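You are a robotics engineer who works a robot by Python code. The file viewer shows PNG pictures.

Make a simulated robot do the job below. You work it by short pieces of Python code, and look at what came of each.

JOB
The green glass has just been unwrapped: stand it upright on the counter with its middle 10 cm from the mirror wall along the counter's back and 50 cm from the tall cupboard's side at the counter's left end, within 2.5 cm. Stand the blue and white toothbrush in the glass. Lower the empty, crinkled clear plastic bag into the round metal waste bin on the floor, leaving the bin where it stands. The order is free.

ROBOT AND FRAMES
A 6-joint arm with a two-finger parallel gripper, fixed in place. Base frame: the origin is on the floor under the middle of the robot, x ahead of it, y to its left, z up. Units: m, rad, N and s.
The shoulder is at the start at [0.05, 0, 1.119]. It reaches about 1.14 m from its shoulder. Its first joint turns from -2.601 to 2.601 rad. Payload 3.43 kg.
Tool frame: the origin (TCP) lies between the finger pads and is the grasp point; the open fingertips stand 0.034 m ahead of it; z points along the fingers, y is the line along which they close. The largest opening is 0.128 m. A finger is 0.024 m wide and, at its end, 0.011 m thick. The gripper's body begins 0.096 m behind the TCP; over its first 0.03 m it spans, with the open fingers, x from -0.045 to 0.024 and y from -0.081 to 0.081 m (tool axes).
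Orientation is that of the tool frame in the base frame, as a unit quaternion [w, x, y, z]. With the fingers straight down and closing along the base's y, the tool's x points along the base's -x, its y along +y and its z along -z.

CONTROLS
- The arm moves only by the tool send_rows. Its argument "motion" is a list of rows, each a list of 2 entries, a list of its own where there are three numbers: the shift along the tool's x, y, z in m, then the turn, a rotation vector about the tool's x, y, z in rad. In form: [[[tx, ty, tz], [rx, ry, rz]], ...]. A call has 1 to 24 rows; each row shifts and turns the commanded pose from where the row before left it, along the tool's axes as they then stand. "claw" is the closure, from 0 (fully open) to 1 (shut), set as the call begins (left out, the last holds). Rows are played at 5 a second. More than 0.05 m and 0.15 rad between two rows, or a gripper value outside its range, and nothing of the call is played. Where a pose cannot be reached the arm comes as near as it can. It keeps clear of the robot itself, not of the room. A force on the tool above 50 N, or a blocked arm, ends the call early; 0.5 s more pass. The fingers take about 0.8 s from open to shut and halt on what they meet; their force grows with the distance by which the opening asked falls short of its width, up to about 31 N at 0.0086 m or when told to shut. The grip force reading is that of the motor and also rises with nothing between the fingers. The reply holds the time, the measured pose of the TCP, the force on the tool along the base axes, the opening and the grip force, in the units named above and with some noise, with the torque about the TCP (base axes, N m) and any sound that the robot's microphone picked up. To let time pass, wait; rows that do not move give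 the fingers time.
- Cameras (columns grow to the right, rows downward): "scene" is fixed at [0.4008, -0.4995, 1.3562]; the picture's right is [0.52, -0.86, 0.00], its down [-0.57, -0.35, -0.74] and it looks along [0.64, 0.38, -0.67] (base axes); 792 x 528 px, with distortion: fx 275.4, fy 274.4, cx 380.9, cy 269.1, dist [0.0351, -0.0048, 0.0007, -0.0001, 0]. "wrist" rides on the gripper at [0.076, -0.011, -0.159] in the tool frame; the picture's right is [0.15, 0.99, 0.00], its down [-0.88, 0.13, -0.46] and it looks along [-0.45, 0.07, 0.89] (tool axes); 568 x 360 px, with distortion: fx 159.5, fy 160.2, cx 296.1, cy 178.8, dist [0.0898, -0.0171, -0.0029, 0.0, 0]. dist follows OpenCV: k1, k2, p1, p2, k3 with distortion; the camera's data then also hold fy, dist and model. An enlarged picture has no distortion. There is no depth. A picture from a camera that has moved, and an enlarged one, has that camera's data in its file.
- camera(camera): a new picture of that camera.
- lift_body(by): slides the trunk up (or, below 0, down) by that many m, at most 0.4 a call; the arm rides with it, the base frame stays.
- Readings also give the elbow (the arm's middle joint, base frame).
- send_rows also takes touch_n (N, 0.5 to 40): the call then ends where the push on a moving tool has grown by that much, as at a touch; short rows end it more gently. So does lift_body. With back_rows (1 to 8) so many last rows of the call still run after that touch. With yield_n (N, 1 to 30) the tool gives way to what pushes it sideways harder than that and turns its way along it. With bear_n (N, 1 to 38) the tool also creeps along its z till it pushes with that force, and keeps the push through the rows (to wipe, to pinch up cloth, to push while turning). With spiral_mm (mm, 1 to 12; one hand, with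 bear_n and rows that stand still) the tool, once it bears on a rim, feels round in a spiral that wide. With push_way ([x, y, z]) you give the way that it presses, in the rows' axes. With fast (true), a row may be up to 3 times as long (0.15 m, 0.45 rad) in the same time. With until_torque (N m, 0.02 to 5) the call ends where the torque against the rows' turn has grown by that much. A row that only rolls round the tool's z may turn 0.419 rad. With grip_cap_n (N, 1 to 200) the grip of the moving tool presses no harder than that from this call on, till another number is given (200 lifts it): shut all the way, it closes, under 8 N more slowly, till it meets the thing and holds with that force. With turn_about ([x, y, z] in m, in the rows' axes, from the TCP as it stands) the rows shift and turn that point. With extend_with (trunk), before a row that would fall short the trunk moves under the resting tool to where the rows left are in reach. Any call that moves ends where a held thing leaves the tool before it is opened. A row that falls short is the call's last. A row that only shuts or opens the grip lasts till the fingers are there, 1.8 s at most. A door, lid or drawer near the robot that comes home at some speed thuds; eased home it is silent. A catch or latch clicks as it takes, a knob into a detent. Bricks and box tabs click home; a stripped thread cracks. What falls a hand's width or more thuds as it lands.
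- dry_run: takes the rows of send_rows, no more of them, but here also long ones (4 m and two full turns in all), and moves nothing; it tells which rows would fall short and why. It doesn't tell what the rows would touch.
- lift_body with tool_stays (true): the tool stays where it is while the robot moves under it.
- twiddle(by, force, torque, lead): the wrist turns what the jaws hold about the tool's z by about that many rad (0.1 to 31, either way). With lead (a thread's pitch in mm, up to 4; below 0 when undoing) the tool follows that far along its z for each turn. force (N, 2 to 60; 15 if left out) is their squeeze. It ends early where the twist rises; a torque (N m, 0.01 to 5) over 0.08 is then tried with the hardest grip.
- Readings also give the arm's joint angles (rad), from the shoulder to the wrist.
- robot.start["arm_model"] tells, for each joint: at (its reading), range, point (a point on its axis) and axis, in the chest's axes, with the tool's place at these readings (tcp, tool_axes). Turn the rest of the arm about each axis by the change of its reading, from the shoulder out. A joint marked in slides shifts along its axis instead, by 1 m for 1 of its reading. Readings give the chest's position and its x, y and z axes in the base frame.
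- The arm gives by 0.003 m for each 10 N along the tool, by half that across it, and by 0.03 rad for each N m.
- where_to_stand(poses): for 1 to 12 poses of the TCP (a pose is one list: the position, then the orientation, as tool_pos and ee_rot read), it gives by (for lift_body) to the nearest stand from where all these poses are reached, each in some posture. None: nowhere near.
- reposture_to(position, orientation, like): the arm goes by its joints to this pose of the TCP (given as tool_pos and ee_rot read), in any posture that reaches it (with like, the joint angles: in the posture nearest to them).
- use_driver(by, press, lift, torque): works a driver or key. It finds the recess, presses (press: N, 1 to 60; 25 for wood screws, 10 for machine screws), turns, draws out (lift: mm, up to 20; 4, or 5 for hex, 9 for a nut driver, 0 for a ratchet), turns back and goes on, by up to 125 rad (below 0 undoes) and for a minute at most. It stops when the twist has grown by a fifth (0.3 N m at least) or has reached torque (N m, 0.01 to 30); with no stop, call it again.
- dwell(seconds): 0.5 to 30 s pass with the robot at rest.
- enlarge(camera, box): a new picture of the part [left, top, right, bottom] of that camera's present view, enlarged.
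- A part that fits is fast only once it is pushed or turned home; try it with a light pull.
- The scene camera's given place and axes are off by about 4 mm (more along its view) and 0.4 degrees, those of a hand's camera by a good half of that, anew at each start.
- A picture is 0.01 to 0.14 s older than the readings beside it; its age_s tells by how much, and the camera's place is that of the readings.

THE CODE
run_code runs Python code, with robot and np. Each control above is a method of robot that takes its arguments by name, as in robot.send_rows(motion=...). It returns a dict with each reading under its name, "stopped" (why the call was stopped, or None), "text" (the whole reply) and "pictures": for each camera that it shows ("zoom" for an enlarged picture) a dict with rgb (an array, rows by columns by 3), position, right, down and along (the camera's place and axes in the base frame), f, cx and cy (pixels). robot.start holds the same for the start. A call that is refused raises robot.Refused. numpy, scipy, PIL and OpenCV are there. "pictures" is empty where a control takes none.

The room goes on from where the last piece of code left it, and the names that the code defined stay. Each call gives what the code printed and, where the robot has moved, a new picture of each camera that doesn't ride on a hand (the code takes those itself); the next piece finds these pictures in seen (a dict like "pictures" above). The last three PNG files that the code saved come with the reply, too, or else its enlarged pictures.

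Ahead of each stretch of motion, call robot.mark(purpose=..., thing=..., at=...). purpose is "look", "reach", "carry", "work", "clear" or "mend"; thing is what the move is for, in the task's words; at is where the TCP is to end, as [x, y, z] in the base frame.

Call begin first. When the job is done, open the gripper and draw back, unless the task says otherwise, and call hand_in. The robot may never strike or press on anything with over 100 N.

Request:
begin()

```text
The code runs in /workdir/runs/start0.
clock: 0.0
tool_pos: [0.7135, -0.4081, 1.173]
ee_rot: [0.0, 0.0, 1.0, 0.0]
contact_force: [-0.3, 0.4, -0.4]
wrist_torque: [-0.03, 0.01, 0.03]
gripper_width: 0.1279
grip_force: 0.0
joint angles: [0.552, 1.937, 0.0, 0.314, 0.0, -1.937, -0.553]
elbow: [0.6343, -0.3587, 1.3812]
trunk travel left (down, up): [-0.594, 0.116]
chest position: [-0.0006, -0.0004, 1.1185]
chest axes: [[1.0, 0.0004, 0.0001], [-0.0004, 1.0, 0.0], [-0.0001, 0.0, 1.0]]
at 0 s; pictures: scene
```

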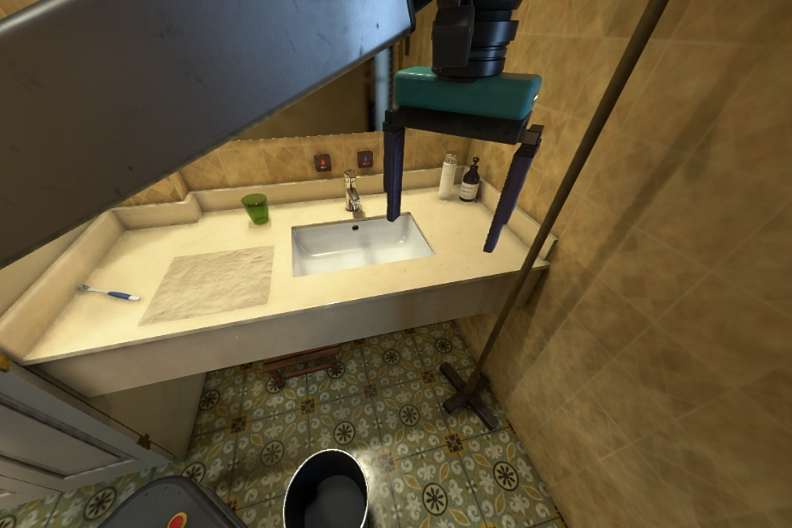

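```python
import json
from PIL import Image
s=robot.start
print({k:(v if k not in('pictures',) else None) for k,v in s.items()})
for k,p in s['pictures'].items():
    print(k,{a:b for a,b in p.items() if a!='rgb'})
w=robot.camera(camera='wrist')
print(w['text'])
W0=w['pictures']['wrist']
print({a:b for a,b in W0.items() if a!='rgb'})
Image.fromarray(W0['rgb']).resize((1136,720),Image.LANCZOS).save('w0.png')
S0=s['pictures']['scene']
Image.fromarray(S0['rgb']).resize((1584,1056),Image.LANCZOS).save('s0.png')
```

```text
{'stopped': None, 'text': 'clock: 0.0\ntool_pos: [0.7135, -0.4081, 1.173]\nee_rot: [0.0, 0.0, 1.0, 0.0]\ncontact_force: [-0.3, 0.4, -0.4]\nwrist_torque: [-0.03, 0.01, 0.03]\ngripper_width: 0.1279\ngrip_force: 0.0\njoint angles: [0.552, 1.937, 0.0, 0.314, 0.0, -1.937, -0.553]\nelbow: [0.6343, -0.3587, 1.3812]\ntrunk travel left (down, up): [-0.594, 0.116]\nchest position: [-0.0006, -0.0004, 1.1185]\nchest axes: [[1.0, 0.0004, 0.0001], [-0.0004, 1.0, 0.0], [-0.0001, 0.0, 1.0]]', 'clock': 0.0, 'tool_pos': [0.7135, -0.4081, 1.173], 'ee_rot': [0.0, 0.0, 1.0, 0.0], 'contact_force': [-0.3, 0.4, -0.4], 'wrist_torque': [-0.03, 0.01, 0.03], 'gripper_width': 0.1279, 'grip_force': 0.0, 'joint angles': [0.552, 1.937, 0.0, 0.314, 0.0, -1.937, -0.553], 'elbow': [0.6343, -0.3587, 1.3812], 'trunk travel left (down, up)': [-0.594, 0.116], 'chest position': [-0.0006, -0.0004, 1.1185], 'chest axes': [[1.0, 0.0004, 0.0001], [-0.0004, 1.0, 0.0], [-0.0001, 0.0, 1.0]], 'pictures': None, 'arm_model': {'at': [0.55205, 1.93801, 0.0, 0.31451, 0.0, -1.93801, -0.55257], 'range': [[-2.56563, 2.56563], [0.66323, 2.40855], [0.0, 0.0], [0.0, 0.38397], [-2.86234, 2.86234], [-2.00713, 2.00713], [-3.00197, 3.00197]], 'point': [[0.0501, 0.0, -0.1298], [0.0501, 0.0, 0.0002], [0.3679, -0.1958,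 0.1438], [0.6338, -0.3595, 0.2639], [0.6338, -0.3595, 0.2639], [0.7132, -0.4085, 0.2998], [0.7132, -0.4085, 0.2348]], 'axis': [[-0.0001, 0.0, -1.0], [-0.5245, -0.8514, 0.0], [0.0, 0.0, 0.0], [0.7947, -0.4895, 0.359], [0.7947, -0.4895, 0.359], [-0.5245, -0.8514, 0.0001], [-0.0001, -0.0001, -1.0]], 'slides': [False, False, False, True, False, False, False], 'tcp': [0.7132, -0.4085, 0.0538], 'tool_axes': [[-1.0, -0.0004, 0.0001], [-0.0004, 1.0, -0.0001], [-0.0001, -0.0001, -1.0]]}}
scene {'position': array([ 0.4008, -0.4995,  1.3562]), 'right': array([ 0.5163, -0.8564,  0.    ]), 'down': array([-0.5734, -0.3457, -0.7428]), 'along': array([ 0.6361,  0.3835, -0.6696]), 'f': 275.4, 'cx': 380.9, 'cy': 269.1, 'fy': 274.4, 'dist': array([ 0.0351, -0.0048,  0.0007, -0.0001,  0.    ]), 'model': 'radial', 'age_s': 0.042}
wrist {'position': array([ 0.6379, -0.4194,  1.3324]), 'right': array([-1.462e-01,  9.892e-01, -7.000e-04]), 'down': array([0.8812, 0.1306, 0.4544]), 'along': array([ 0.4496,  0.0658, -0.8908]), 'f': 159.5, 'cx': 296.1, 'cy': 178.8, 'fy': 160.2, 'dist': array([ 0.0898, -0.0171, -0.0029,  0.    ,  0.    ]), 'model': 'radial', 'age_s': 0.02}
taken
{'position': array([ 0.6379, -0.4194,  1.3324]), 'right': array([-1.462e-01,  9.892e-01, -7.000e-04]), 'down': array([0.8812, 0.1306, 0.4544]), 'along': array([ 0.4496,  0.0658, -0.8908]), 'f': 159.5, 'cx': 296.1, 'cy': 178.8, 'fy': 160.2, 'dist': array([ 0.0898, -0.0171, -0.0029,  0.    ,  0.    ]), 'model': 'radial', 'age_s': 0.02}
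at 0 s; pictures: w0.png, s0.png
```

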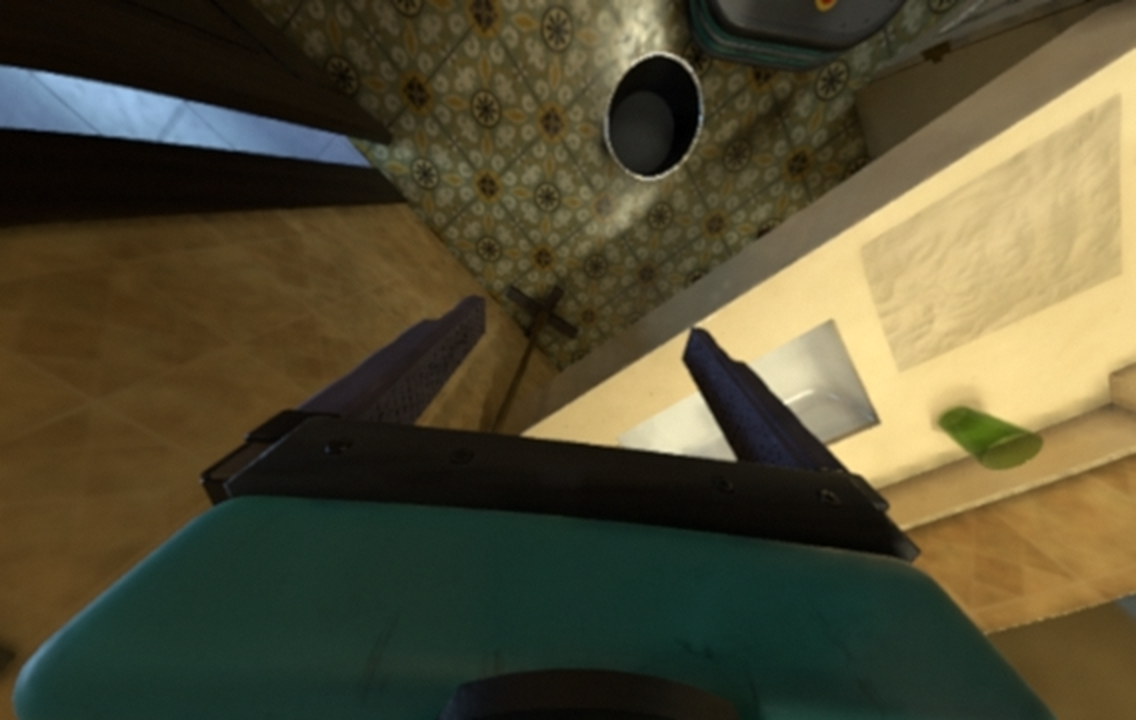

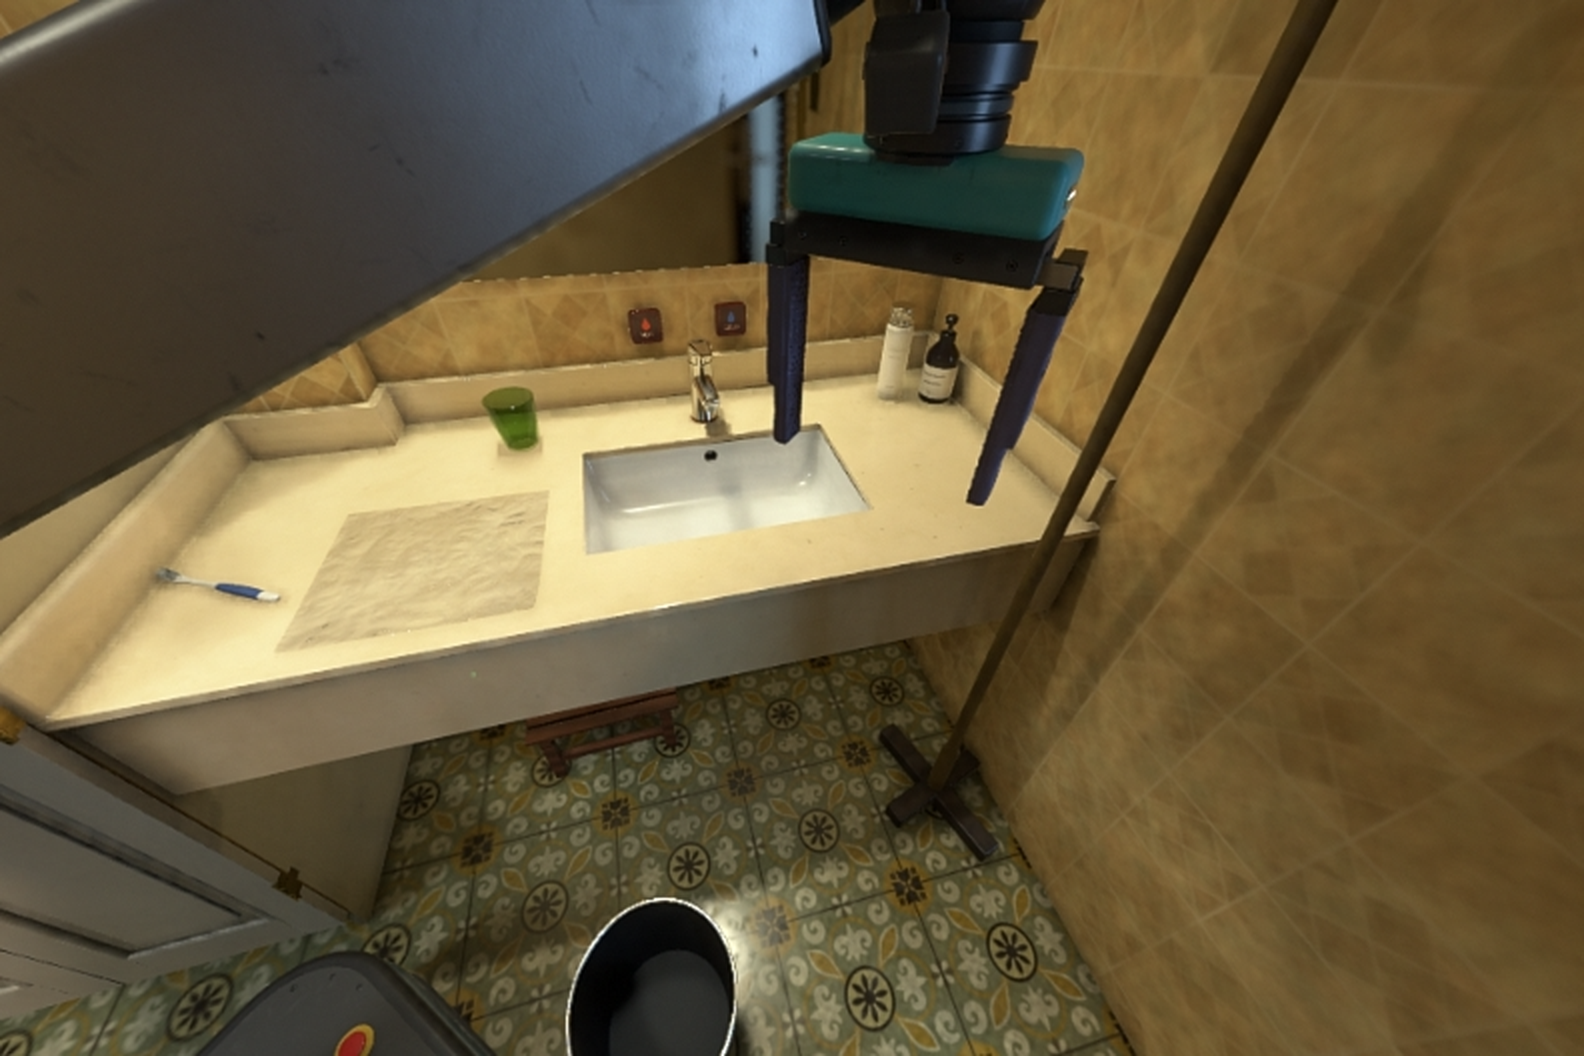

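```python
import cv2
def zoom(cam,box,name=None):
    r=robot.enlarge(camera=cam,box=list(box))
    p=r['pictures']['zoom']
    if name: Image.fromarray(p['rgb']).save(name)
    return p
Zg=zoom('scene',[216,180,306,240],'zg.png')
print({a:b for a,b in Zg.items() if a!='rgb'},Zg['rgb'].shape)
Zt=zoom('scene',[50,250,170,330],'zt.png')
Zl=zoom('scene',[0,150,330,370],'zl.png')
```

```text
{'position': array([ 0.4008, -0.4995,  1.3562]), 'right': array([ 0.5163, -0.8564,  0.    ]), 'down': array([-0.5734, -0.3457, -0.7428]), 'along': array([ 0.6361,  0.3835, -0.6696]), 'f': 2403.5, 'cx': 1431.7, 'cy': 776.0, 'age_s': 0.042} (524, 792, 3)
at 0 s; pictures: zg.png, zt.png, zl.png
```

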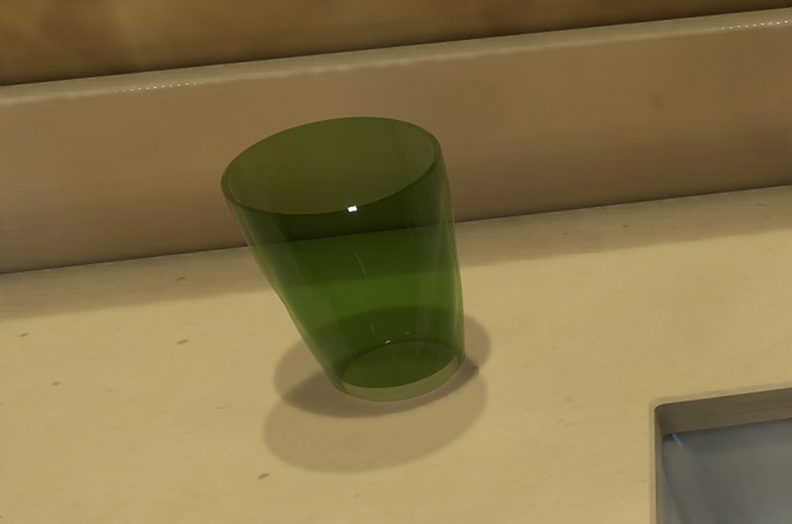

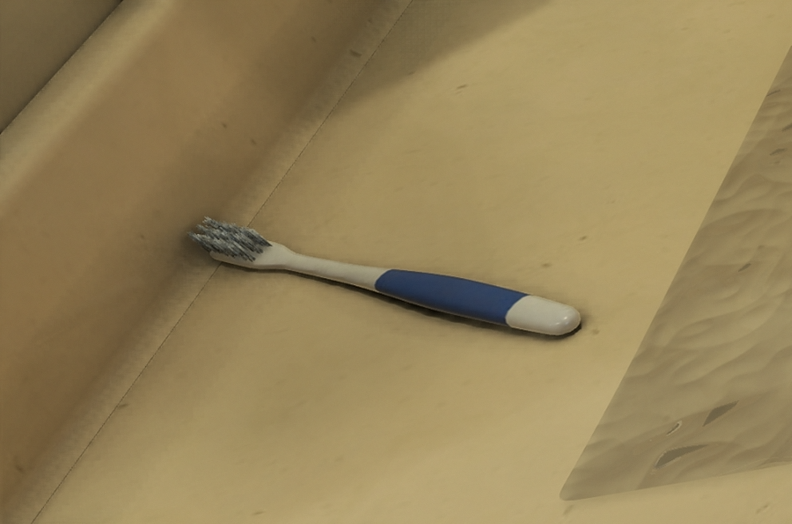

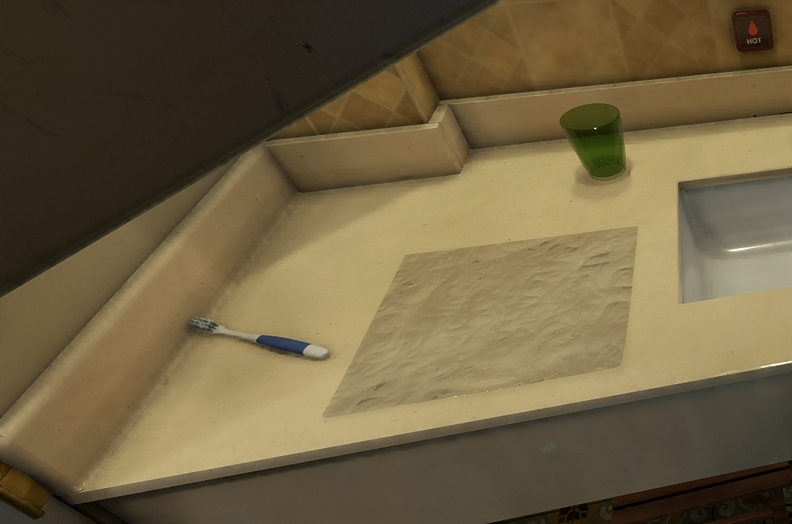

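```python
def ray(p,u,v):
    if 'dist' in p:
        K=np.array([[p['f'],0,p['cx']],[0,p.get('fy',p['f']),p['cy']],[0,0,1]])
        x,y=cv2.undistortPointsIter(np.array([[[u,v]]],float),K,np.array(p['dist'],float),None,None,(cv2.TERM_CRITERIA_COUNT|cv2.TERM_CRITERIA_EPS,100,1e-9))[0,0]
    else:
        x=(u-p['cx'])/p['f'];y=(v-p['cy'])/p.get('fy',p['f'])
    d=x*np.array(p['right'])+y*np.array(p['down'])+np.array(p['along'])
    return np.array(p['position']),d/np.linalg.norm(d)
def proj(p,X):
    d=np.array(X,float)-p['position']
    x=d@p['right']/(d@p['along']);y=d@p['down']/(d@p['along'])
    if 'dist' in p:
        k1,k2,p1,p2,k3=p['dist'];r2=x*x+y*y
        c=1+k1*r2+k2*r2**2+k3*r2**3
        x,y=x*c+2*p1*x*y+p2*(r2+2*x*x),y*c+p1*(r2+2*y*y)+2*p2*x*y
    return np.array([p['cx']+p['f']*x,p['cy']+p.get('fy',p['f'])*y]).T
def onz(p,u,v,z):
    o,d=ray(p,u,v);return o+d*(z-o[2])/d[2]
def tri(*obs):
    A=np.zeros((3,3));b=np.zeros(3);R=[]
    for p,u,v in obs:
        o,d=ray(p,u,v);M=np.eye(3)-np.outer(d,d);A+=M;b+=M@o;R.append((o,M))
    X=np.linalg.solve(A,b)
    return X,[round(float(np.linalg.norm(M@(X-o))),4) for o,M in R]
np.set_printoptions(precision=4,suppress=True)
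Wa=zoom('wrist',[400,30,568,200],'wa.png')
Wb=zoom('wrist',[400,150,568,300],'wb.png')
Wc=zoom('wrist',[270,0,420,100],'wc.png')
print(Wa['rgb'].shape,Wb['rgb'].shape,Wc['rgb'].shape)
```

```text
(357, 568, 3) (357, 568, 3) (357, 568, 3)
at 0 s; pictures: wa.png, wb.png, wc.png
```

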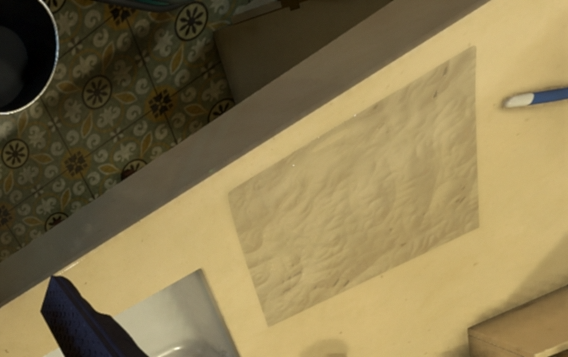

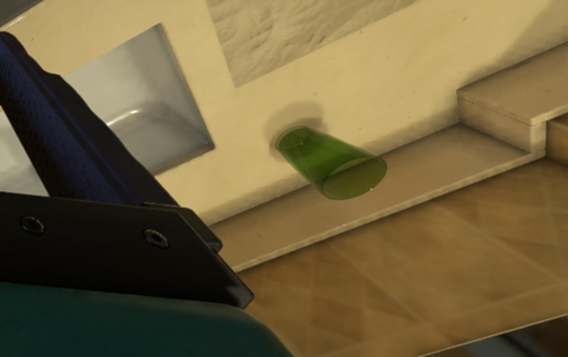

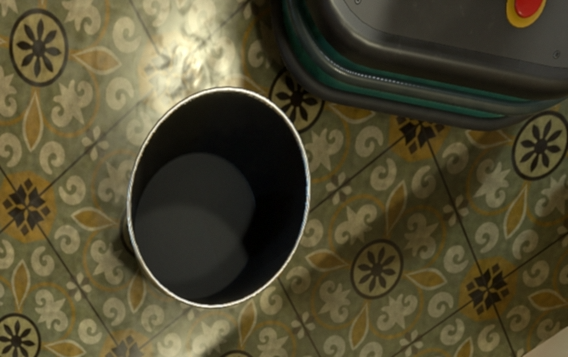

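```python
for n,o in dict(bagBL=((Zl,407,254),(Wa,479,228)),bagBR=((Zl,637,227),(Wa,268,326)),bagFR=((Zl,622,367),(Wa,228,193)),bagFL=((Zl,323,416),(Wa,475,46)),
  sinkFL=((Zl,682,303),(Wb,162,22)),sinkBL=((Zl,679,182),(Wb,215,148)),stepcorner=((Zl,461,173),(Wb,458,91)),stepinner=((Zl,469,150),(Wb,460,123)),
  rim=((Zg,332,166),(Wb,354,178)),foot=((Zg,402,374),(Wb,294,143)),brushend=((Zt,578,320),(Wa,504,102)),steptop=((Zl,442,102),(Wb,545,157))).items():
    print(n,*tri(*o))
Zb=zoom('scene',[260,430,400,528],'zb.png')
Z1=zoom('scene',[90,150,240,250],'z1.png')
Z2=zoom('scene',[0,280,150,400],'z2.png')
```

```text
bagBL [0.6555 0.4252 0.7793] [0.0042, 0.0042]
bagBR [0.8653 0.2056 0.7751] [0.0052, 0.0052]
bagFR [0.6627 0.0091 0.7878] [0.0033, 0.0033]
bagFL [0.4534 0.2277 0.7847] [0.0045, 0.0045]
sinkFL [0.7776 0.0306 0.7829] [0.0033, 0.0033]
sinkBL [0.9855 0.2418 0.7726] [0.005, 0.005]
stepcorner [0.8216 0.5641 0.7734] [0.0035, 0.0035]
stepinner [0.8821 0.6426 0.7604] [0.0043, 0.0043]
rim [0.9463 0.3603 0.872 ] [0.0044, 0.0044]
foot [0.9676 0.3962 0.7503] [0.0013, 0.0013]
brushend [0.5025 0.3093 0.7891] [0.005, 0.005]
steptop [0.8805 0.6526 0.8496] [0.0028, 0.0028]
at 0 s; pictures: zb.png, z1.png, z2.png
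```

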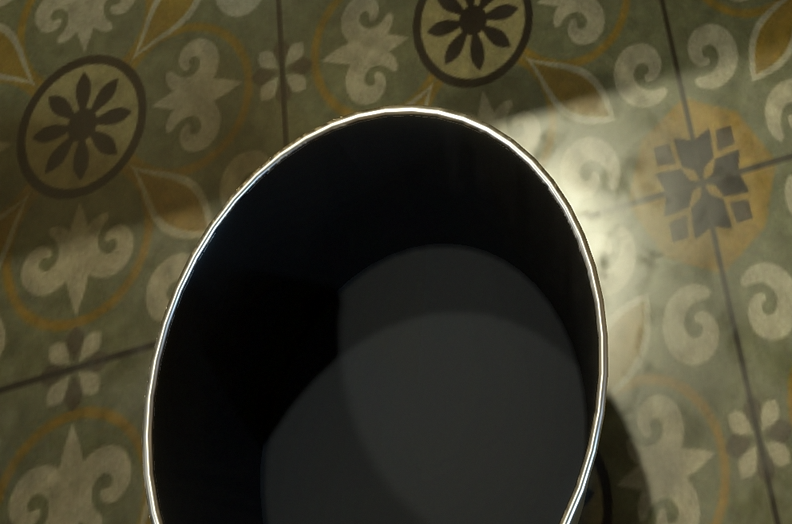

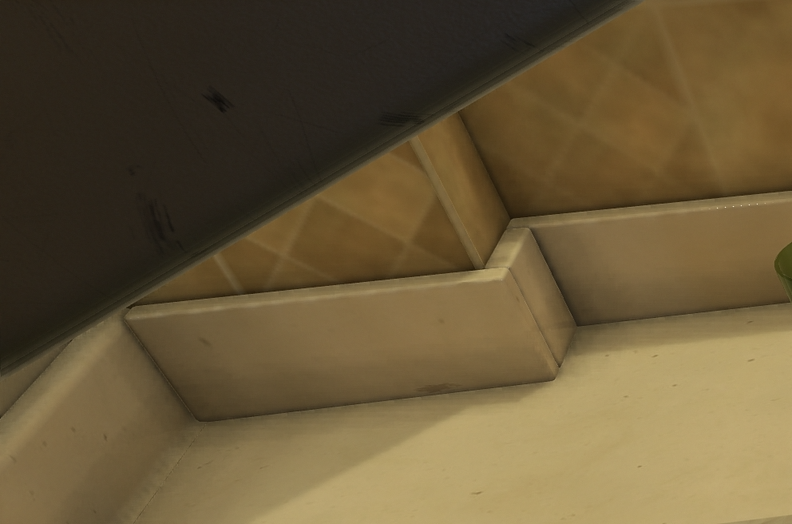

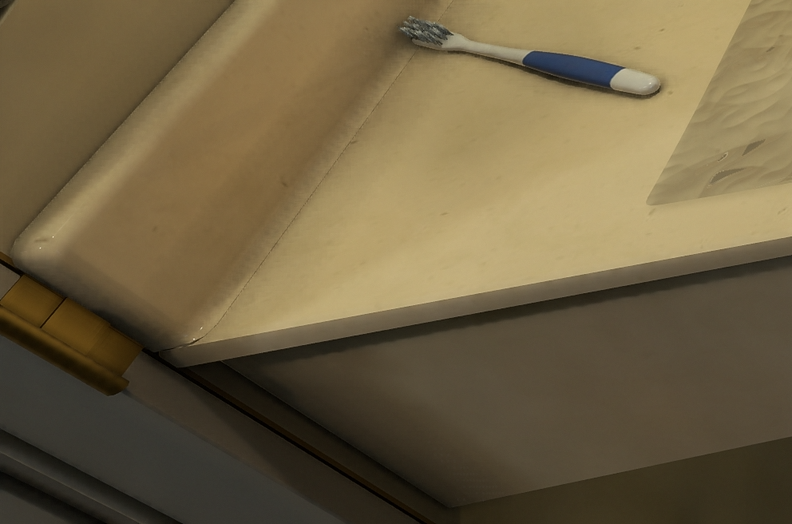

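```python
def ortho(p,z,x0,x1,y0,y1,res=0.002):
    xs=np.arange(x1,x0,-res);ys=np.arange(y1,y0,-res)
    X,Y=np.meshgrid(xs,ys,indexing='ij')
    P=np.stack([X.ravel(),Y.ravel(),np.full(X.size,z)],1)
    uv=proj(p,P).astype(np.float32)
    return cv2.remap(p['rgb'],uv[:,0].reshape(X.shape),uv[:,1].reshape(X.shape),cv2.INTER_CUBIC)
Sf=zoom('scene',[180,310,520,528]);Wf=zoom('wrist',[180,0,440,190])
a=ortho(Sf,0,0.2,1.2,-0.9,0.4);b=ortho(Wf,0,0.2,1.2,-0.9,0.4)
Image.fromarray(np.hstack([a,b])).save('fl.png')
for z in (0.78,0.80):
    print(z)
    for n,o in dict(head=(Zt,208,255),end=(Zt,580,322),bluestart=(Zt,380,282),blueend=(Zt,515,312),cornerFL=(Z2,160,351),cornerBL=(Z1,199,421),step=(Z1,555,379),stepin=(Z1,578,326),back2=(Zg,790,185),foot=(Zg,402,374),front2=(Zl,790,364)).items():
        print(n,onz(*o,z))
```

```text
0.78
head [0.4409 0.509  0.78  ]
end [0.5039 0.3291 0.78  ]
bluestart [0.4718 0.4268 0.78  ]
blueend [0.4928 0.3586 0.78  ]
cornerFL [0.2742 0.3568 0.78  ]
cornerBL [0.6562 0.7228 0.78  ]
step [0.8175 0.5597 0.78  ]
stepin [0.8716 0.6141 0.78  ]
back2 [1.1572 0.3254 0.78  ]
foot [0.9405 0.3544 0.78  ]
front2 [ 0.7696 -0.1418  0.78  ]
0.8
head [0.4395 0.474  0.8   ]
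end [0.5004 0.3004 0.8   ]
bluestart [0.4693 0.3947 0.8   ]
blueend [0.4896 0.3288 0.8   ]
cornerFL [0.2786 0.3271 0.8   ]
cornerBL [0.6473 0.6804 0.8   ]
step [0.803  0.5229 0.8   ]
stepin [0.8553 0.5754 0.8   ]
back2 [1.131  0.2968 0.8   ]
foot [0.9218 0.3248 0.8   ]
front2 [ 0.7568 -0.1543  0.8   ]
at 0 s; pictures: fl.png
```

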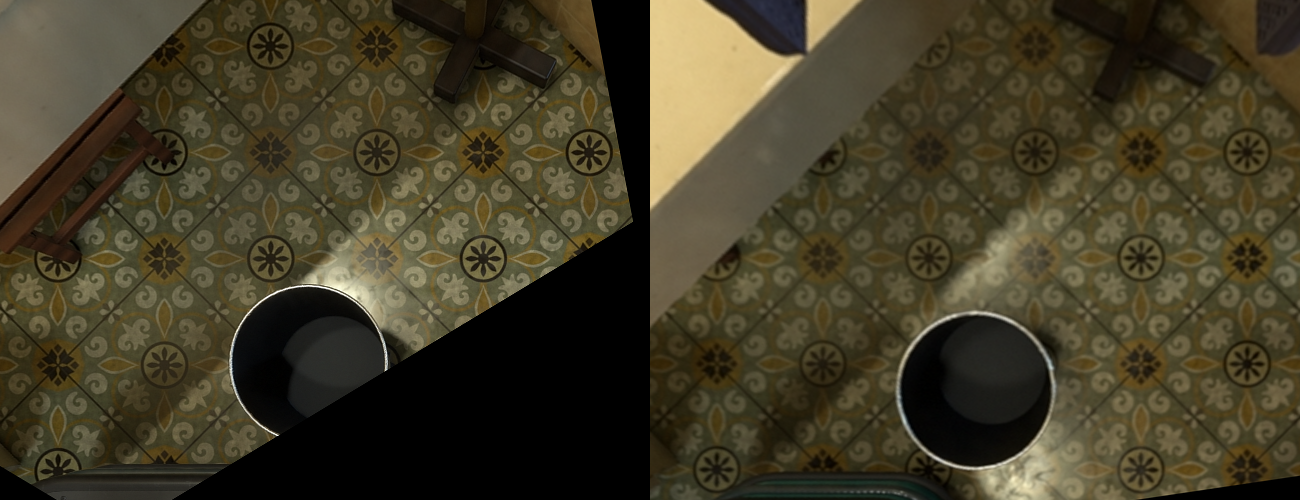

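```python
from scipy.spatial.transform import Rotation as Rot
from scipy.optimize import least_squares
def matches(pa,pb,z,x0,x1,y0,y1,res,h=25,sr=14,step=45,thr=0.75):
    a=cv2.cvtColor(ortho(pa,z,x0,x1,y0,y1,res),cv2.COLOR_RGB2GRAY).astype(np.float32);b=cv2.cvtColor(ortho(pb,z,x0,x1,y0,y1,res),cv2.COLOR_RGB2GRAY).astype(np.float32)
    hp=lambda i:cv2.GaussianBlur(i,(0,0),1.0)-cv2.GaussianBlur(i,(0,0),8)
    A,B=hp(a),hp(b);out=[]
    for i in range(h+sr,a.shape[0]-h-sr,step):
        for j in range(h+sr,a.shape[1]-h-sr,step):
            if a[i-h:i+h+1,j-h:j+h+1].min()<4 or b[i-h:i+h+1,j-h:j+h+1].min()<4: continue
            m=cv2.matchTemplate(B[i-h-sr:i+h+sr+1,j-h-sr:j+h+sr+1],A[i-h:i+h+1,j-h:j+h+1],cv2.TM_CCOEFF_NORMED)
            _,mx,_,(c,r)=cv2.minMaxLoc(m)
            if mx<thr or not(0<c<2*sr and 0<r<2*sr): continue
            dc=c-sr+0.5*(m[r,c-1]-m[r,c+1])/(m[r,c-1]-2*m[r,c]+m[r,c+1]);dr=r-sr+0.5*(m[r-1,c]-m[r+1,c])/(m[r-1,c]-2*m[r,c]+m[r+1,c])
            Pa=np.array([x1-i*res,y1-j*res,z]);Pb=Pa-np.array([dr,dc,0])*res
            out.append((Pa,Pb,proj(pa,Pa),proj(pb,Pb),mx))
    return out
M=matches(Sf,Wf,0,0.2,1.2,-0.9,0.4,0.002,thr=0.8)
for m in M: print(m[0][:2],(m[1]-m[0])[:2],round(m[4],2))
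Zf=zoom('scene',[360,150,520,265],'zf.png')
Wg=zoom('wrist',[200,120,400,240],'wg.png')
T0=np.array(s['tool_pos'])
for sg in(1,-1):
    for dx in(-0.012,0.012):
        P=T0+np.array([dx,sg*0.064,-0.034]);print(sg,dx,proj(Zf,P),proj(Wg,P))
```

```text
[ 1.122 -0.218] [-0.0004 -0.0177] 0.89
[ 1.122 -0.308] [-0.0002 -0.0172] 0.94
[ 1.122 -0.398] [ 0.     -0.0171] 0.93
[ 1.122 -0.488] [-0.0009 -0.019 ] 0.84
[ 1.032 -0.128] [-0.0002 -0.0178] 0.84
[ 1.032 -0.218] [ 0.0001 -0.0172] 0.95
[ 1.032 -0.308] [-0.     -0.0169] 0.95
[ 1.032 -0.398] [ 0.0003 -0.0168] 0.95
[ 1.032 -0.488] [-0.0003 -0.0181] 0.87
[ 1.032 -0.668] [ 0.0001 -0.0164] 0.89
[0.942 0.322] [-0.0138  0.0062] 0.95
[ 0.942 -0.038] [ 0.0002 -0.0178] 0.88
[ 0.942 -0.128] [ 0.0004 -0.0174] 0.95
[ 0.942 -0.218] [ 0.0005 -0.017 ] 0.95
[ 0.942 -0.308] [ 0.0005 -0.0165] 0.95
[ 0.942 -0.398] [ 0.0006 -0.0166] 0.95
[ 0.942 -0.488] [ 0.0006 -0.0163] 0.93
[ 0.942 -0.578] [ 0.0006 -0.0162] 0.95
[ 0.942 -0.668] [ 0.0006 -0.0163] 0.96
[ 0.942 -0.758] [ 0.0009 -0.0162] 0.93
[ 0.852 -0.038] [ 0.0006 -0.0174] 0.95
[ 0.852 -0.128] [ 0.0008 -0.0171] 0.94
[ 0.852 -0.218] [ 0.0008 -0.0167] 0.96
[ 0.852 -0.308] [ 0.0007 -0.0163] 0.94
[ 0.852 -0.398] [ 0.0009 -0.0161] 0.94
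[ 0.852 -0.488] [ 0.0008 -0.0159] 0.97
[ 0.852 -0.578] [ 0.0009 -0.016 ] 0.95
[ 0.852 -0.668] [ 0.0009 -0.016 ] 0.96
[ 0.852 -0.758] [ 0.0007 -0.0161] 0.95
[0.762 0.142] [ 0.001  -0.0179] 0.84
[0.762 0.052] [ 0.0012 -0.0177] 0.95
[ 0.762 -0.038] [ 0.0012 -0.0173] 0.95
[ 0.762 -0.128] [ 0.0013 -0.0166] 0.95
[ 0.762 -0.218] [ 0.0012 -0.0163] 0.92
[ 0.762 -0.398] [ 0.0012 -0.0162] 0.96
[ 0.762 -0.488] [ 0.0011 -0.016 ] 0.97
[ 0.762 -0.578] [ 0.0012 -0.0158] 0.96
[ 0.762 -0.668] [ 0.0011 -0.0158] 0.97
[0.672 0.142] [ 0.0016 -0.0177] 0.96
[0.672 0.052] [ 0.0015 -0.0173] 0.94
[ 0.672 -0.038] [ 0.0015 -0.0168] 0.96
[ 0.672 -0.128] [ 0.0014 -0.0165] 0.81
[ 0.672 -0.398] [ 0.0013 -0.0157] 0.96
[ 0.672 -0.488] [ 0.0013 -0.0156] 0.97
[ 0.672 -0.578] [ 0.0013 -0.0157] 0.95
[0.582 0.322] [ 0.0023 -0.0184] 0.9
[0.582 0.232] [ 0.0021 -0.018 ] 0.98
[0.582 0.142] [ 0.002  -0.0175] 0.97
[0.582 0.052] [ 0.0019 -0.0171] 0.96
[0.492 0.322] [ 0.0027 -0.0182] 0.96
[0.492 0.232] [ 0.0026 -0.0179] 0.97
[0.492 0.142] [ 0.0026 -0.0171] 0.95
[0.492 0.052] [ 0.0024 -0.0167] 0.95
[0.402 0.322] [ 0.0033 -0.0177] 0.94
[0.402 0.232] [ 0.0029 -0.0177] 0.96
[0.402 0.142] [ 0.0028 -0.0171] 0.94
[0.402 0.052] [ 0.0036 -0.0158] 0.89
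[0.312 0.322] [ 0.004  -0.0173] 0.92
[0.312 0.232] [ 0.0037 -0.0173] 0.96
[0.312 0.142] [ 0.0038 -0.0161] 0.82
[0.312 0.052] [ 0.003  -0.0161] 0.87
1 -0.012 [199.0914 336.896 ] [421.6425 124.6688]
1 0.012 [234.3194 302.499 ] [406.6921 172.7592]
-1 -0.012 [605.7754 467.9963] [128.3685  82.9836]
-1 0.012 [628.6461 423.4199] [128.013 135.18 ]
at 0 s; pictures: zf.png, wg.png
```

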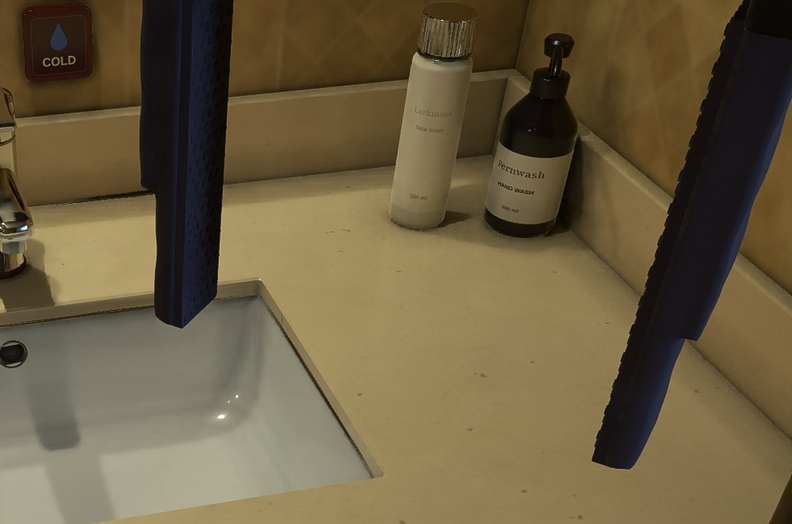

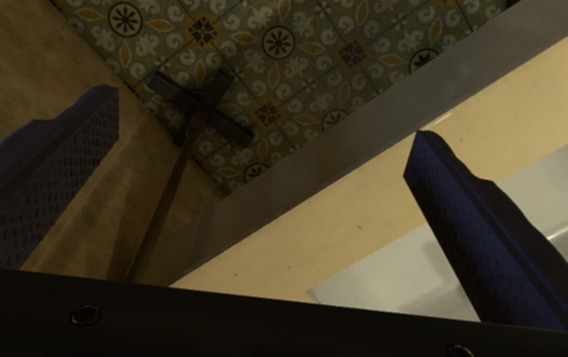

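```python
SP=np.array(S0['position'])
def isscene(p): return np.linalg.norm(np.array(p['position'])-SP)<1e-6
def corr(p,c):
    c=c[:6] if isscene(p) else c[6:12]
    R=np.stack([p['right'],p['down'],p['along']],1)
    R2=R@Rot.from_rotvec(c[:3]).as_matrix()
    q=dict(p);q['right'],q['down'],q['along']=R2.T;q['position']=p['position']+R@c[3:6]
    return q
floor=[[(Sf,*m[2]),(Wf,*m[3])] for m in M if m[4]>0.92 and abs((m[1]-m[0])[1]+0.017)<0.003][::2]
counter=[[(Zl,407,254),(Wa,479,228)],[(Zl,637,227),(Wa,268,326),(Wb,236,87)],[(Zl,622,367),(Wa,228,193)],[(Zl,323,416),(Wa,475,46)],[(Zl,682,303),(Wb,162,22),(Wa,202,268)],[(Zl,679,182),(Wb,215,148)],[(Z1,555,380),(Wb,458,91)],[(Z1,578,326),(Wb,460,123)],[(Zf,384,477),(Wg,306,291)]]
known=[(T0+[-0.012,0.064,-0.034],Zf,182,328),(T0+[0.012,0.064,-0.034],Zf,216,296),(T0+[-0.012,-0.064,-0.034],Zf,592,461),
 (T0+[-0.012,0.064,-0.034],Wg,418,130),(T0+[0.012,0.064,-0.034],Wg,404,177),(T0+[-0.012,-0.064,-0.034],Wg,118,89),(T0+[0.012,-0.064,-0.034],Wg,118,138)]
free=[]
hprior=None
def angres(q,X,u,v):
    o,d=ray(q,u,v);e=(X-o)/np.linalg.norm(X-o);return np.cross(e,d)
def planept(obs,z):
    A=np.zeros((3,3));b=np.zeros(3)
    for q,u,v in obs:
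        o,d=ray(q,u,v);w=1/((z-o[2])/d[2])**2;Mx=(np.eye(3)-np.outer(d,d))*w;A+=Mx;b+=Mx@o
    xy=np.linalg.solve(A[:2,:2],b[:2]-A[:2,2]*z);return np.array([*xy,z])
def resid(c):
    r=[c[0:3]/0.005,c[3:6]/np.array([0.003,0.003,0.006]),c[6:9]/0.003,c[9:12]/0.002]
    for L,z,sg in((floor,0,0.0006),(counter,c[12],0.0012)):
        for obs in L:
            o=[(corr(p,c),u,v) for p,u,v in obs];X=planept(o,z)
            r+= [angres(q,X,u,v)/sg for q,u,v in o]
    for obs in free:
        o=[(corr(p,c),u,v) for p,u,v in obs];X=tri(*o)[0]
        r+= [angres(q,X,u,v)/0.0015 for q,u,v in o]
    for X,p,u,v in known: r.append(angres(corr(p,c),X,u,v)/0.005)
    if hprior: r.append(np.array([(c[12]-hprior)/0.001]))
    return np.concatenate(r)
def fit():
    global C,H
    f=least_squares(resid,np.r_[np.zeros(12),0.79],x_scale=0.003,loss='soft_l1')
    C=f.x;H=C[12];print(C,'cost',f.cost,len(f.fun));print(np.sqrt(np.diag(np.linalg.inv(f.jac.T@f.jac))))
fit()
cc=lambda p:corr(p,C)
eU=np.array([1,-1,0])/2**.5;eV=np.array([1,1,0])/2**.5
uvw=lambda X:np.array([X@eU,X@eV,X[2]])
xyz=lambda u,v,z:u*eU+v*eV+np.array([0,0,z])
for n,o in dict(head=(Zt,208,255),end=(Zt,580,322),cornerFL=(Z2,160,351),leftline=(Z2,400,85),cornerBL=(Z1,199,421),step=(Z1,555,379),stepin=(Z1,578,326),back2=(Zg,790,185),back3=(Zf,300,175),foot=(Zg,402,374),front2=(Zl,790,364)).items():
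    X=onz(cc(o[0]),*o[1:],H);print(n,X,uvw(X))
for obs in counter:
    X,e=tri(*[(cc(p),u,v) for p,u,v in obs]);print(X,uvw(X),e)
```

```text
[-0.0029  0.0041 -0.0015  0.0017  0.0015 -0.0005  0.0001  0.0036  0.0012
  0.0016 -0.0019  0.0025  0.7815] cost 19.03323726749605 237
[0.0027 0.0037 0.0026 0.0019 0.0017 0.0024 0.0025 0.0036 0.0027 0.001
 0.0008 0.0017 0.0033]
head [0.4419 0.4915 0.7815] [-0.0351  0.66    0.7815]
end [0.5039 0.3149 0.7815] [0.1337 0.579  0.7815]
cornerFL [0.2768 0.3427 0.7815] [-0.0466  0.4381  0.7815]
leftline [0.4216 0.4531 0.7815] [-0.0223  0.6185  0.7815]
cornerBL [0.6544 0.6998 0.7815] [-0.0321  0.9576  0.7815]
step [0.8136 0.54   0.7815] [0.1934 0.9571 0.7815]
stepin [0.8669 0.593  0.7815] [0.1937 1.0323 0.7815]
back2 [1.1496 0.3095 0.7815] [0.5941 1.0318 0.7815]
back3 [ 1.5045 -0.0423  0.7815] [1.0938 1.034  0.7815]
foot [0.9354 0.3385 0.7815] [0.4221 0.9008 0.7815]
front2 [ 0.767  -0.1502  0.7815] [0.6485 0.4362 0.7815]
[0.6542 0.4154 0.7823] [0.1689 0.7563 0.7823] [0.0006, 0.0006]
[0.8622 0.1988 0.7779] [0.4691 0.7502 0.7779] [0.0001, 0.0008, 0.0007]
[0.6621 0.0065 0.7873] [0.4635 0.4728 0.7873] [0.001, 0.001]
[0.4536 0.225  0.7838] [0.1616 0.4798 0.7838] [0.0003, 0.0003]
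[0.7761 0.0271 0.7836] [0.5296 0.568  0.7836] [0.0014, 0.0009, 0.0005]
[0.9793 0.2312 0.7775] [0.5289 0.856  0.7775] [0.0, 0.0]
[0.8183 0.5541 0.7753] [0.1868 0.9705 0.7753] [0.002, 0.002]
[0.8725 0.6071 0.7757] [0.1877 1.0463 0.7757] [0.0014, 0.0014]
[ 1.1044 -0.2974  0.7777] [0.9913 0.5706 0.7777] [0.0007, 0.0007]
at 0 s; pictures: none, as the robot has not moved
```

```python
def onv(p,u,v,V):
    o,d=ray(p,u,v);return o+d*(V-o@eV)/(d@eV)
def onu(p,u,v,U):
    o,d=ray(p,u,v);return o+d*(U-o@eU)/(d@eU)
print('step top',uvw(onv(cc(Z1),505,273,0.957)),uvw(onv(cc(Z1),128,316,0.957)),uvw(onv(cc(Z1),530,228,1.032)))
for zt in(0.875,0.88):
  for o in((Z1,511,219),(Z1,790,191),(Zg,0,87),(Zg,790,8),(Z1,485,269),(Z1,135,307),(Z2,232,0),(Z2,20,236),(Z1,0,418),(Z1,68,343)):
    print(zt,uvw(onz(cc(o[0]),*o[1:],zt)))
# glass rim
rimS=[(222,185),(240,153),(290,126),(360,117),(415,126),(441,150),(420,180),(352,208),(290,214),(240,205)]
rimW=[(322,186),(335,171),(356,160),(375,156),(387,165),(378,182),(360,194),(338,199)]
def circfit(obs,x0,z=None):
    def f(x):
        zz=x[3] if z is None else z
        return [np.linalg.norm(onz(cc(p),u,v,zz)[:2]-x[:2])-x[2] for p,L in obs for u,v in L]
    r=least_squares(f,x0);return r.x,np.abs(r.fun).max()
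print('rim',circfit([(Zg,rimS),(Wb,rimW)],[0.93,0.34,0.04,0.88]))
for z in(0.875,0.88,0.885,0.89): print(z,circfit([(Zg,rimS)],[0.93,0.34,0.04],z))
footS=[(341,388),(355,398),(385,402),(420,396),(450,380),(465,360)]
print('foot',circfit([(Zg,footS)],[0.93,0.34,0.03],H))
binS=[(147,440),(160,335),(205,235),(280,155),(345,120),(410,109),(480,125),(545,180),(590,260),(604,360),(595,450),(570,515),(156,515)]
binW=[(128,215),(140,160),(175,110),(225,88),(275,105),(303,150),(308,195),(295,250),(255,295),(205,306),(160,287),(135,252)]
print('bin',circfit([(Zb,binS),(Wc,binW)],[0.46,-0.28,0.12,0.28]))
Z3=zoom('scene',[80,350,240,480],'z3.png')
Z4=zoom('scene',[130,235,290,335],'z4.png')
```

```text
step top [0.1959 0.957  0.8656] [-0.0293  0.957   0.8636] [0.1935 1.032  0.8619]
0.875 [0.1891 1.0204 0.875 ]
0.875 [0.3748 1.0206 0.875 ]
0.875 [0.2739 1.0205 0.875 ]
0.875 [0.6096 1.0205 0.875 ]
0.875 [0.1901 0.9463 0.875 ]
0.875 [-0.0143  0.9448  0.875 ]
0.875 [-0.0377  0.6013  0.875 ]
0.875 [-0.036   0.4402  0.875 ]
0.875 [-0.0353  0.8205  0.875 ]
0.875 [-0.0355  0.9049  0.875 ]
0.88 [0.1938 1.0091 0.88  ]
0.88 [0.3775 1.0092 0.88  ]
0.88 [0.2777 1.0092 0.88  ]
0.88 [0.6099 1.0092 0.88  ]
0.88 [0.1948 0.9357 0.88  ]
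0.88 [-0.0075  0.9342  0.88  ]
0.88 [-0.0307  0.5943  0.88  ]
0.88 [-0.029   0.4348  0.88  ]
0.88 [-0.0283  0.8112  0.88  ]
0.88 [-0.0285  0.8948  0.88  ]
rim (array([0.9397, 0.3458, 0.0412, 0.8777]), np.float64(0.00299022171557433))
0.875 (array([0.9428, 0.3506, 0.0422]), np.float64(0.0013863572440590902))
0.88 (array([0.9371, 0.3417, 0.0418]), np.float64(0.001371927946908033))
0.885 (array([0.9315, 0.3329, 0.0413]), np.float64(0.0013574987111198145))
0.89 (array([0.9258, 0.324 , 0.0409]), np.float64(0.0013430695472487486))
foot (array([0.9385, 0.3425, 0.0264]), np.float64(0.0005461934590330481))
bin (array([ 0.4604, -0.2748,  0.1279,  0.2424]), np.float64(0.0035621013412975855))
at 0 s; pictures: z3.png, z4.png
```

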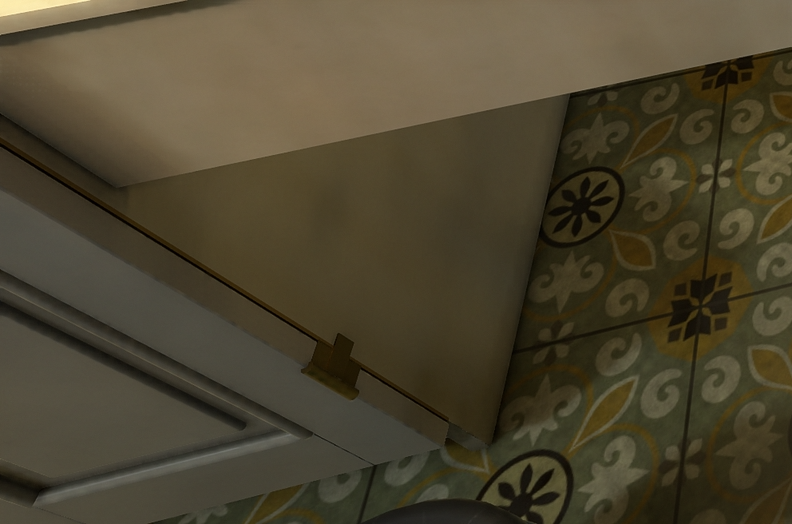

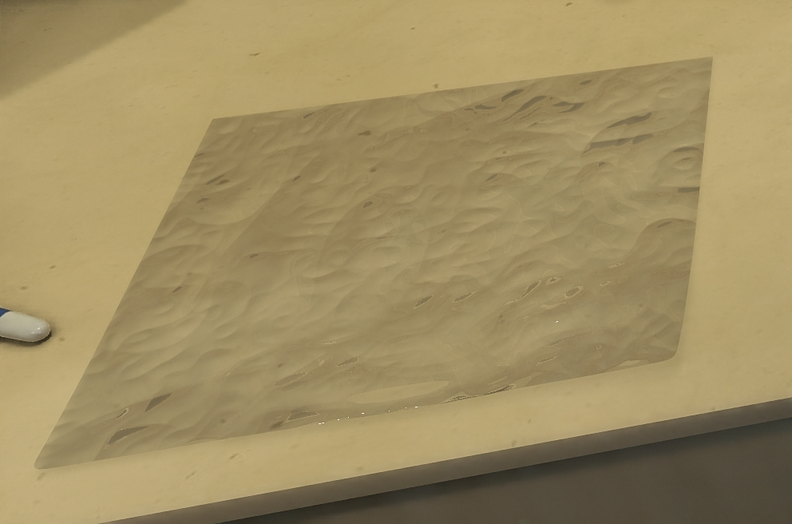

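```python
zt=0.8635
for o in((Z1,511,219),(Z1,790,191),(Zg,0,87),(Zg,790,8),(Z1,485,269),(Z1,135,307),(Z2,232,0),(Z2,20,236),(Z1,0,418),(Z1,68,343)):
    print(zt,uvw(onz(cc(o[0]),*o[1:],zt)))
for o in((Z3,569,95),(Z3,513,350),(Z3,493,443)): print('cupboard foot',uvw(onz(cc(o[0]),*o[1:],0)))
print('glass',uvw(np.array([0.9385,0.343,H])))
for n,o in dict(tip=(Zt,208,250),neck0=(Zt,290,261),blue0=(Zt,382,279),mid=(Zt,450,294),blue1=(Zt,517,310),end=(Zt,580,321)).items():
    X=onz(cc(o[0]),*o[1:],H+0.006);print(n,X,uvw(X))
AM=s['arm_model']
def fk(q,chest=np.array([0,0,1.119]),links=False):
    Rr=np.eye(3);t=np.zeros(3);pts=[]
    for i in range(7):
        a=np.array(AM['axis'][i]);p=np.array(AM['point'][i]);d=q[i]-AM['at'][i]
        if np.linalg.norm(a)>0:
            a=a/np.linalg.norm(a)
            if AM['slides'][i]: t=t+Rr@a*d
            else:
                Ri=Rot.from_rotvec(a*d).as_matrix();t=t+Rr@(p-Ri@p);Rr=Rr@Ri
        pts.append(Rr@p+t+chest)
    P=Rr@np.array(AM['tcp'])+t+chest;R=Rr@np.array(AM['tool_axes']).T
    return (P,R,pts) if links else (P,R)
lo=np.array(AM['range'])[:,0];hi=np.array(AM['range'])[:,1];ix=[0,1,3,4,5,6]
def ik(P,R,q0,cz=1.119):
    def f(x):
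        q=np.zeros(7);q[ix]=x;p,r=fk(q,np.array([0,0,cz]));return np.r_[p-P,0.3*Rot.from_matrix(r@R.T).as_rotvec()]
    r=least_squares(f,np.clip(np.array(q0)[ix],lo[ix]+1e-4,hi[ix]-1e-4),bounds=(lo[ix],hi[ix]))
    q=np.zeros(7);q[ix]=r.x;return q,float(np.linalg.norm(r.fun))
def Rq(q): return Rot.from_quat([q[1],q[2],q[3],q[0]]).as_matrix()
def qR(R): x=Rot.from_matrix(R).as_quat();return [x[3],x[0],x[1],x[2]]
def Rzx(z,x):
    z=np.array(z,float);z/=np.linalg.norm(z);x=np.array(x,float);x=x-z*(x@z);x/=np.linalg.norm(x);return np.stack([x,np.cross(z,x),z],1)
print(fk(s['joint angles']))
Z5=zoom('scene',[330,0,620,200],'z5.png')
```

```text
0.8635 [0.1784 1.0466 0.8635]
0.8635 [0.3685 1.0467 0.8635]
0.8635 [0.2652 1.0467 0.8635]
0.8635 [0.6089 1.0467 0.8635]
0.8635 [0.1794 0.9707 0.8635]
0.8635 [-0.0299  0.9691  0.8635]
0.8635 [-0.0539  0.6174  0.8635]
0.8635 [-0.0522  0.4524  0.8635]
0.8635 [-0.0515  0.8419  0.8635]
0.8635 [-0.0516  0.9283  0.8635]
cupboard foot [-0.0511  0.8287  0.    ]
cupboard foot [-0.0501  0.5284  0.    ]
cupboard foot [-0.0493  0.4401  0.    ]
glass [0.4211 0.9062 0.7815]
tip [0.4428 0.4846 0.7875] [-0.0295  0.6558  0.7875]
neck0 [0.4578 0.4474 0.7875] [0.0074 0.6401 0.7875]
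blue0 [0.4728 0.4025 0.7875] [0.0497 0.6189 0.7875]
mid [0.4832 0.3688 0.7875] [0.0809 0.6025 0.7875]
blue1 [0.4929 0.3355 0.7875] [0.1114 0.5858 0.7875]
end [0.5031 0.3069 0.7875] [0.1387 0.5728 0.7875]
(array([ 0.7131, -0.4084,  1.1718]), array([[-1.    , -0.0009, -0.0001],
       [-0.0009,  1.    , -0.0001],
       [ 0.0001, -0.0001, -1.    ]]))
at 0 s; pictures: z5.png
```

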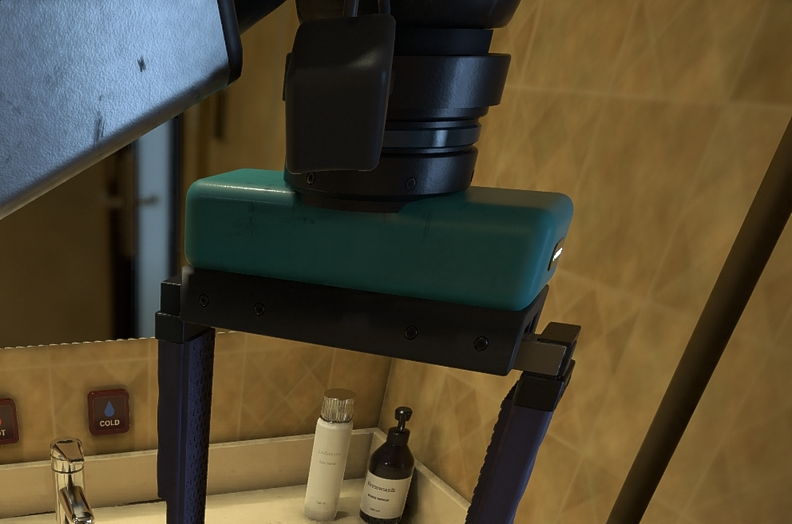

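```python
from scipy.spatial.transform import Slerp
from math import comb
CP=np.array(s['tool_pos'],float);CR=Rq(s['ee_rot']);LAST=s
def bez(pts,t):
    n=len(pts)-1;return sum(comb(n,i)*(1-t)**(n-i)*t**i*np.array(p,float) for i,p in enumerate(pts))
def ease(n,a=0.25):
    t=(np.arange(n)+0.5)/n;v=np.minimum(1,np.minimum(t,1-t)/a);v=np.sin(v*np.pi/2);return np.cumsum(v)/v.sum()
def curve(P1,R1=None,via=(),step=0.04,rstep=0.12,rspan=(0,1),P0=None,R0=None,nmin=2):
    P0=CP if P0 is None else P0;R0=CR if R0 is None else R0;R1=R0 if R1 is None else R1
    ts=np.linspace(0,1,400);pts=np.array([bez([P0,*via,P1],t) for t in ts])
    L=np.r_[0,np.cumsum(np.linalg.norm(np.diff(pts,axis=0),axis=1))]
    rv=Rot.from_matrix(R0.T@R1).as_rotvec();A=np.linalg.norm(rv)
    f=np.clip(((L/L[-1] if L[-1]>1e-6 else ts)-rspan[0])/(rspan[1]-rspan[0]),0,1)
    if rspan!=(0,1): f=0.5*f+0.5*f*f*(3-2*f)
    cost=np.r_[0,np.cumsum(((np.diff(L)/step)**4+(np.diff(f)*A/rstep)**4)**.25)]
    n=max(nmin,int(np.ceil(cost[-1]*1.22)))
    out=[]
    for e in ease(n):
        t=np.interp(e*cost[-1],cost,ts);out.append((bez([P0,*via,P1],t),R0@Rot.from_rotvec(rv*np.interp(t,ts,f)).as_matrix()))
    return out
def rows(poses,P=None,R=None):
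    P=CP if P is None else P;R=CR if R is None else R;out=[]
    for p,r in poses:
        out.append([(R.T@(p-P)).tolist(),Rot.from_matrix(R.T@r).as_rotvec().tolist()]);P,R=p,r
    return out
def play(poses,show=True,**kw):
    global CP,CR,LAST
    for i in range(0,len(poses),24):
        ch=poses[i:i+24]
        r=robot.send_rows(motion=rows(ch),**kw);LAST=r
        if r['stopped']:
            CP=np.array(r['tool_pos']);CR=Rq(r['ee_rot']);break
        CP,CR=ch[-1]
    if show:
        print(r['text']);print('err',np.array(r['tool_pos'])-CP,Rot.from_matrix(Rq(r['ee_rot'])@CR.T).as_rotvec())
    return r
def hold(n=1,**kw): return play([(CP,CR)]*n,**kw)
def qtrack(poses,cz=None,every=3):
    q=np.array(LAST['joint angles']);cz=cz or LAST['chest position'][2]
    for i,(p,r) in enumerate(poses):
        q,e=ik(p,r,q,cz)
        if i%every==0 or i==len(poses)-1 or e>0.002: print(i,p,q,round(e,4))
Zv=np.array([0,0,1.])
def tilt(az,th):
    r=np.array([np.cos(az),np.sin(az),0]);return Rzx(np.sin(th)*r-np.cos(th)*Zv,-np.cos(th)*r-np.sin(th)*Zv)
G=np.array([0.9385,0.343,H+0.062]);RG=tilt(np.radians(21),np.radians(45))
PG=G-0.125*RG[:,2]
path=curve(PG,RG,via=[PG-0.16*RG[:,2]+[0,-0.08,0]],step=0.047)
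print(len(path));qtrack(path)
print(robot.dry_run(motion=rows(path))['text'])
print(robot.where_to_stand(poses=[[*G,*qR(RG)],[*xyz(0.451,0.946,G[2]),*qR(RG)]])['text'])
```

```text
21
0 [ 0.7139 -0.4015  1.1716] [ 0.5454  1.9391  0.      0.3102  0.005  -1.9339 -0.5467] 0.0
3 [ 0.72   -0.3137  1.1522] [ 0.4579  1.9394  0.      0.2525  0.0628 -1.8617 -0.4806] 0.0
6 [ 0.7315 -0.1825  1.1211] [ 0.303   1.9239  0.      0.179   0.1206 -1.7208 -0.3764] 0.0
9 [ 0.7472 -0.0514  1.0864] [ 0.1218  1.8804  0.      0.1262  0.1379 -1.5346 -0.2684] 0.0
12 [0.7688 0.0774 1.0467] [-0.0699  1.8024  0.      0.1023  0.1143 -1.3066 -0.1612] 0.0
15 [0.8005 0.2011 0.9988] [-0.2458  1.692   0.      0.1141  0.059  -1.0495 -0.0617] 0.0
18 [0.8426 0.2938 0.9466] [-0.3539  1.5802  0.      0.156   0.0056 -0.8211 -0.0012] 0.0
20 [0.856  0.3113 0.9319] [-0.3693  1.5522  0.      0.1701 -0.0027 -0.7667  0.0038] 0.0
every row is in reach
by: -0.1
at 0 s; pictures: scene
```

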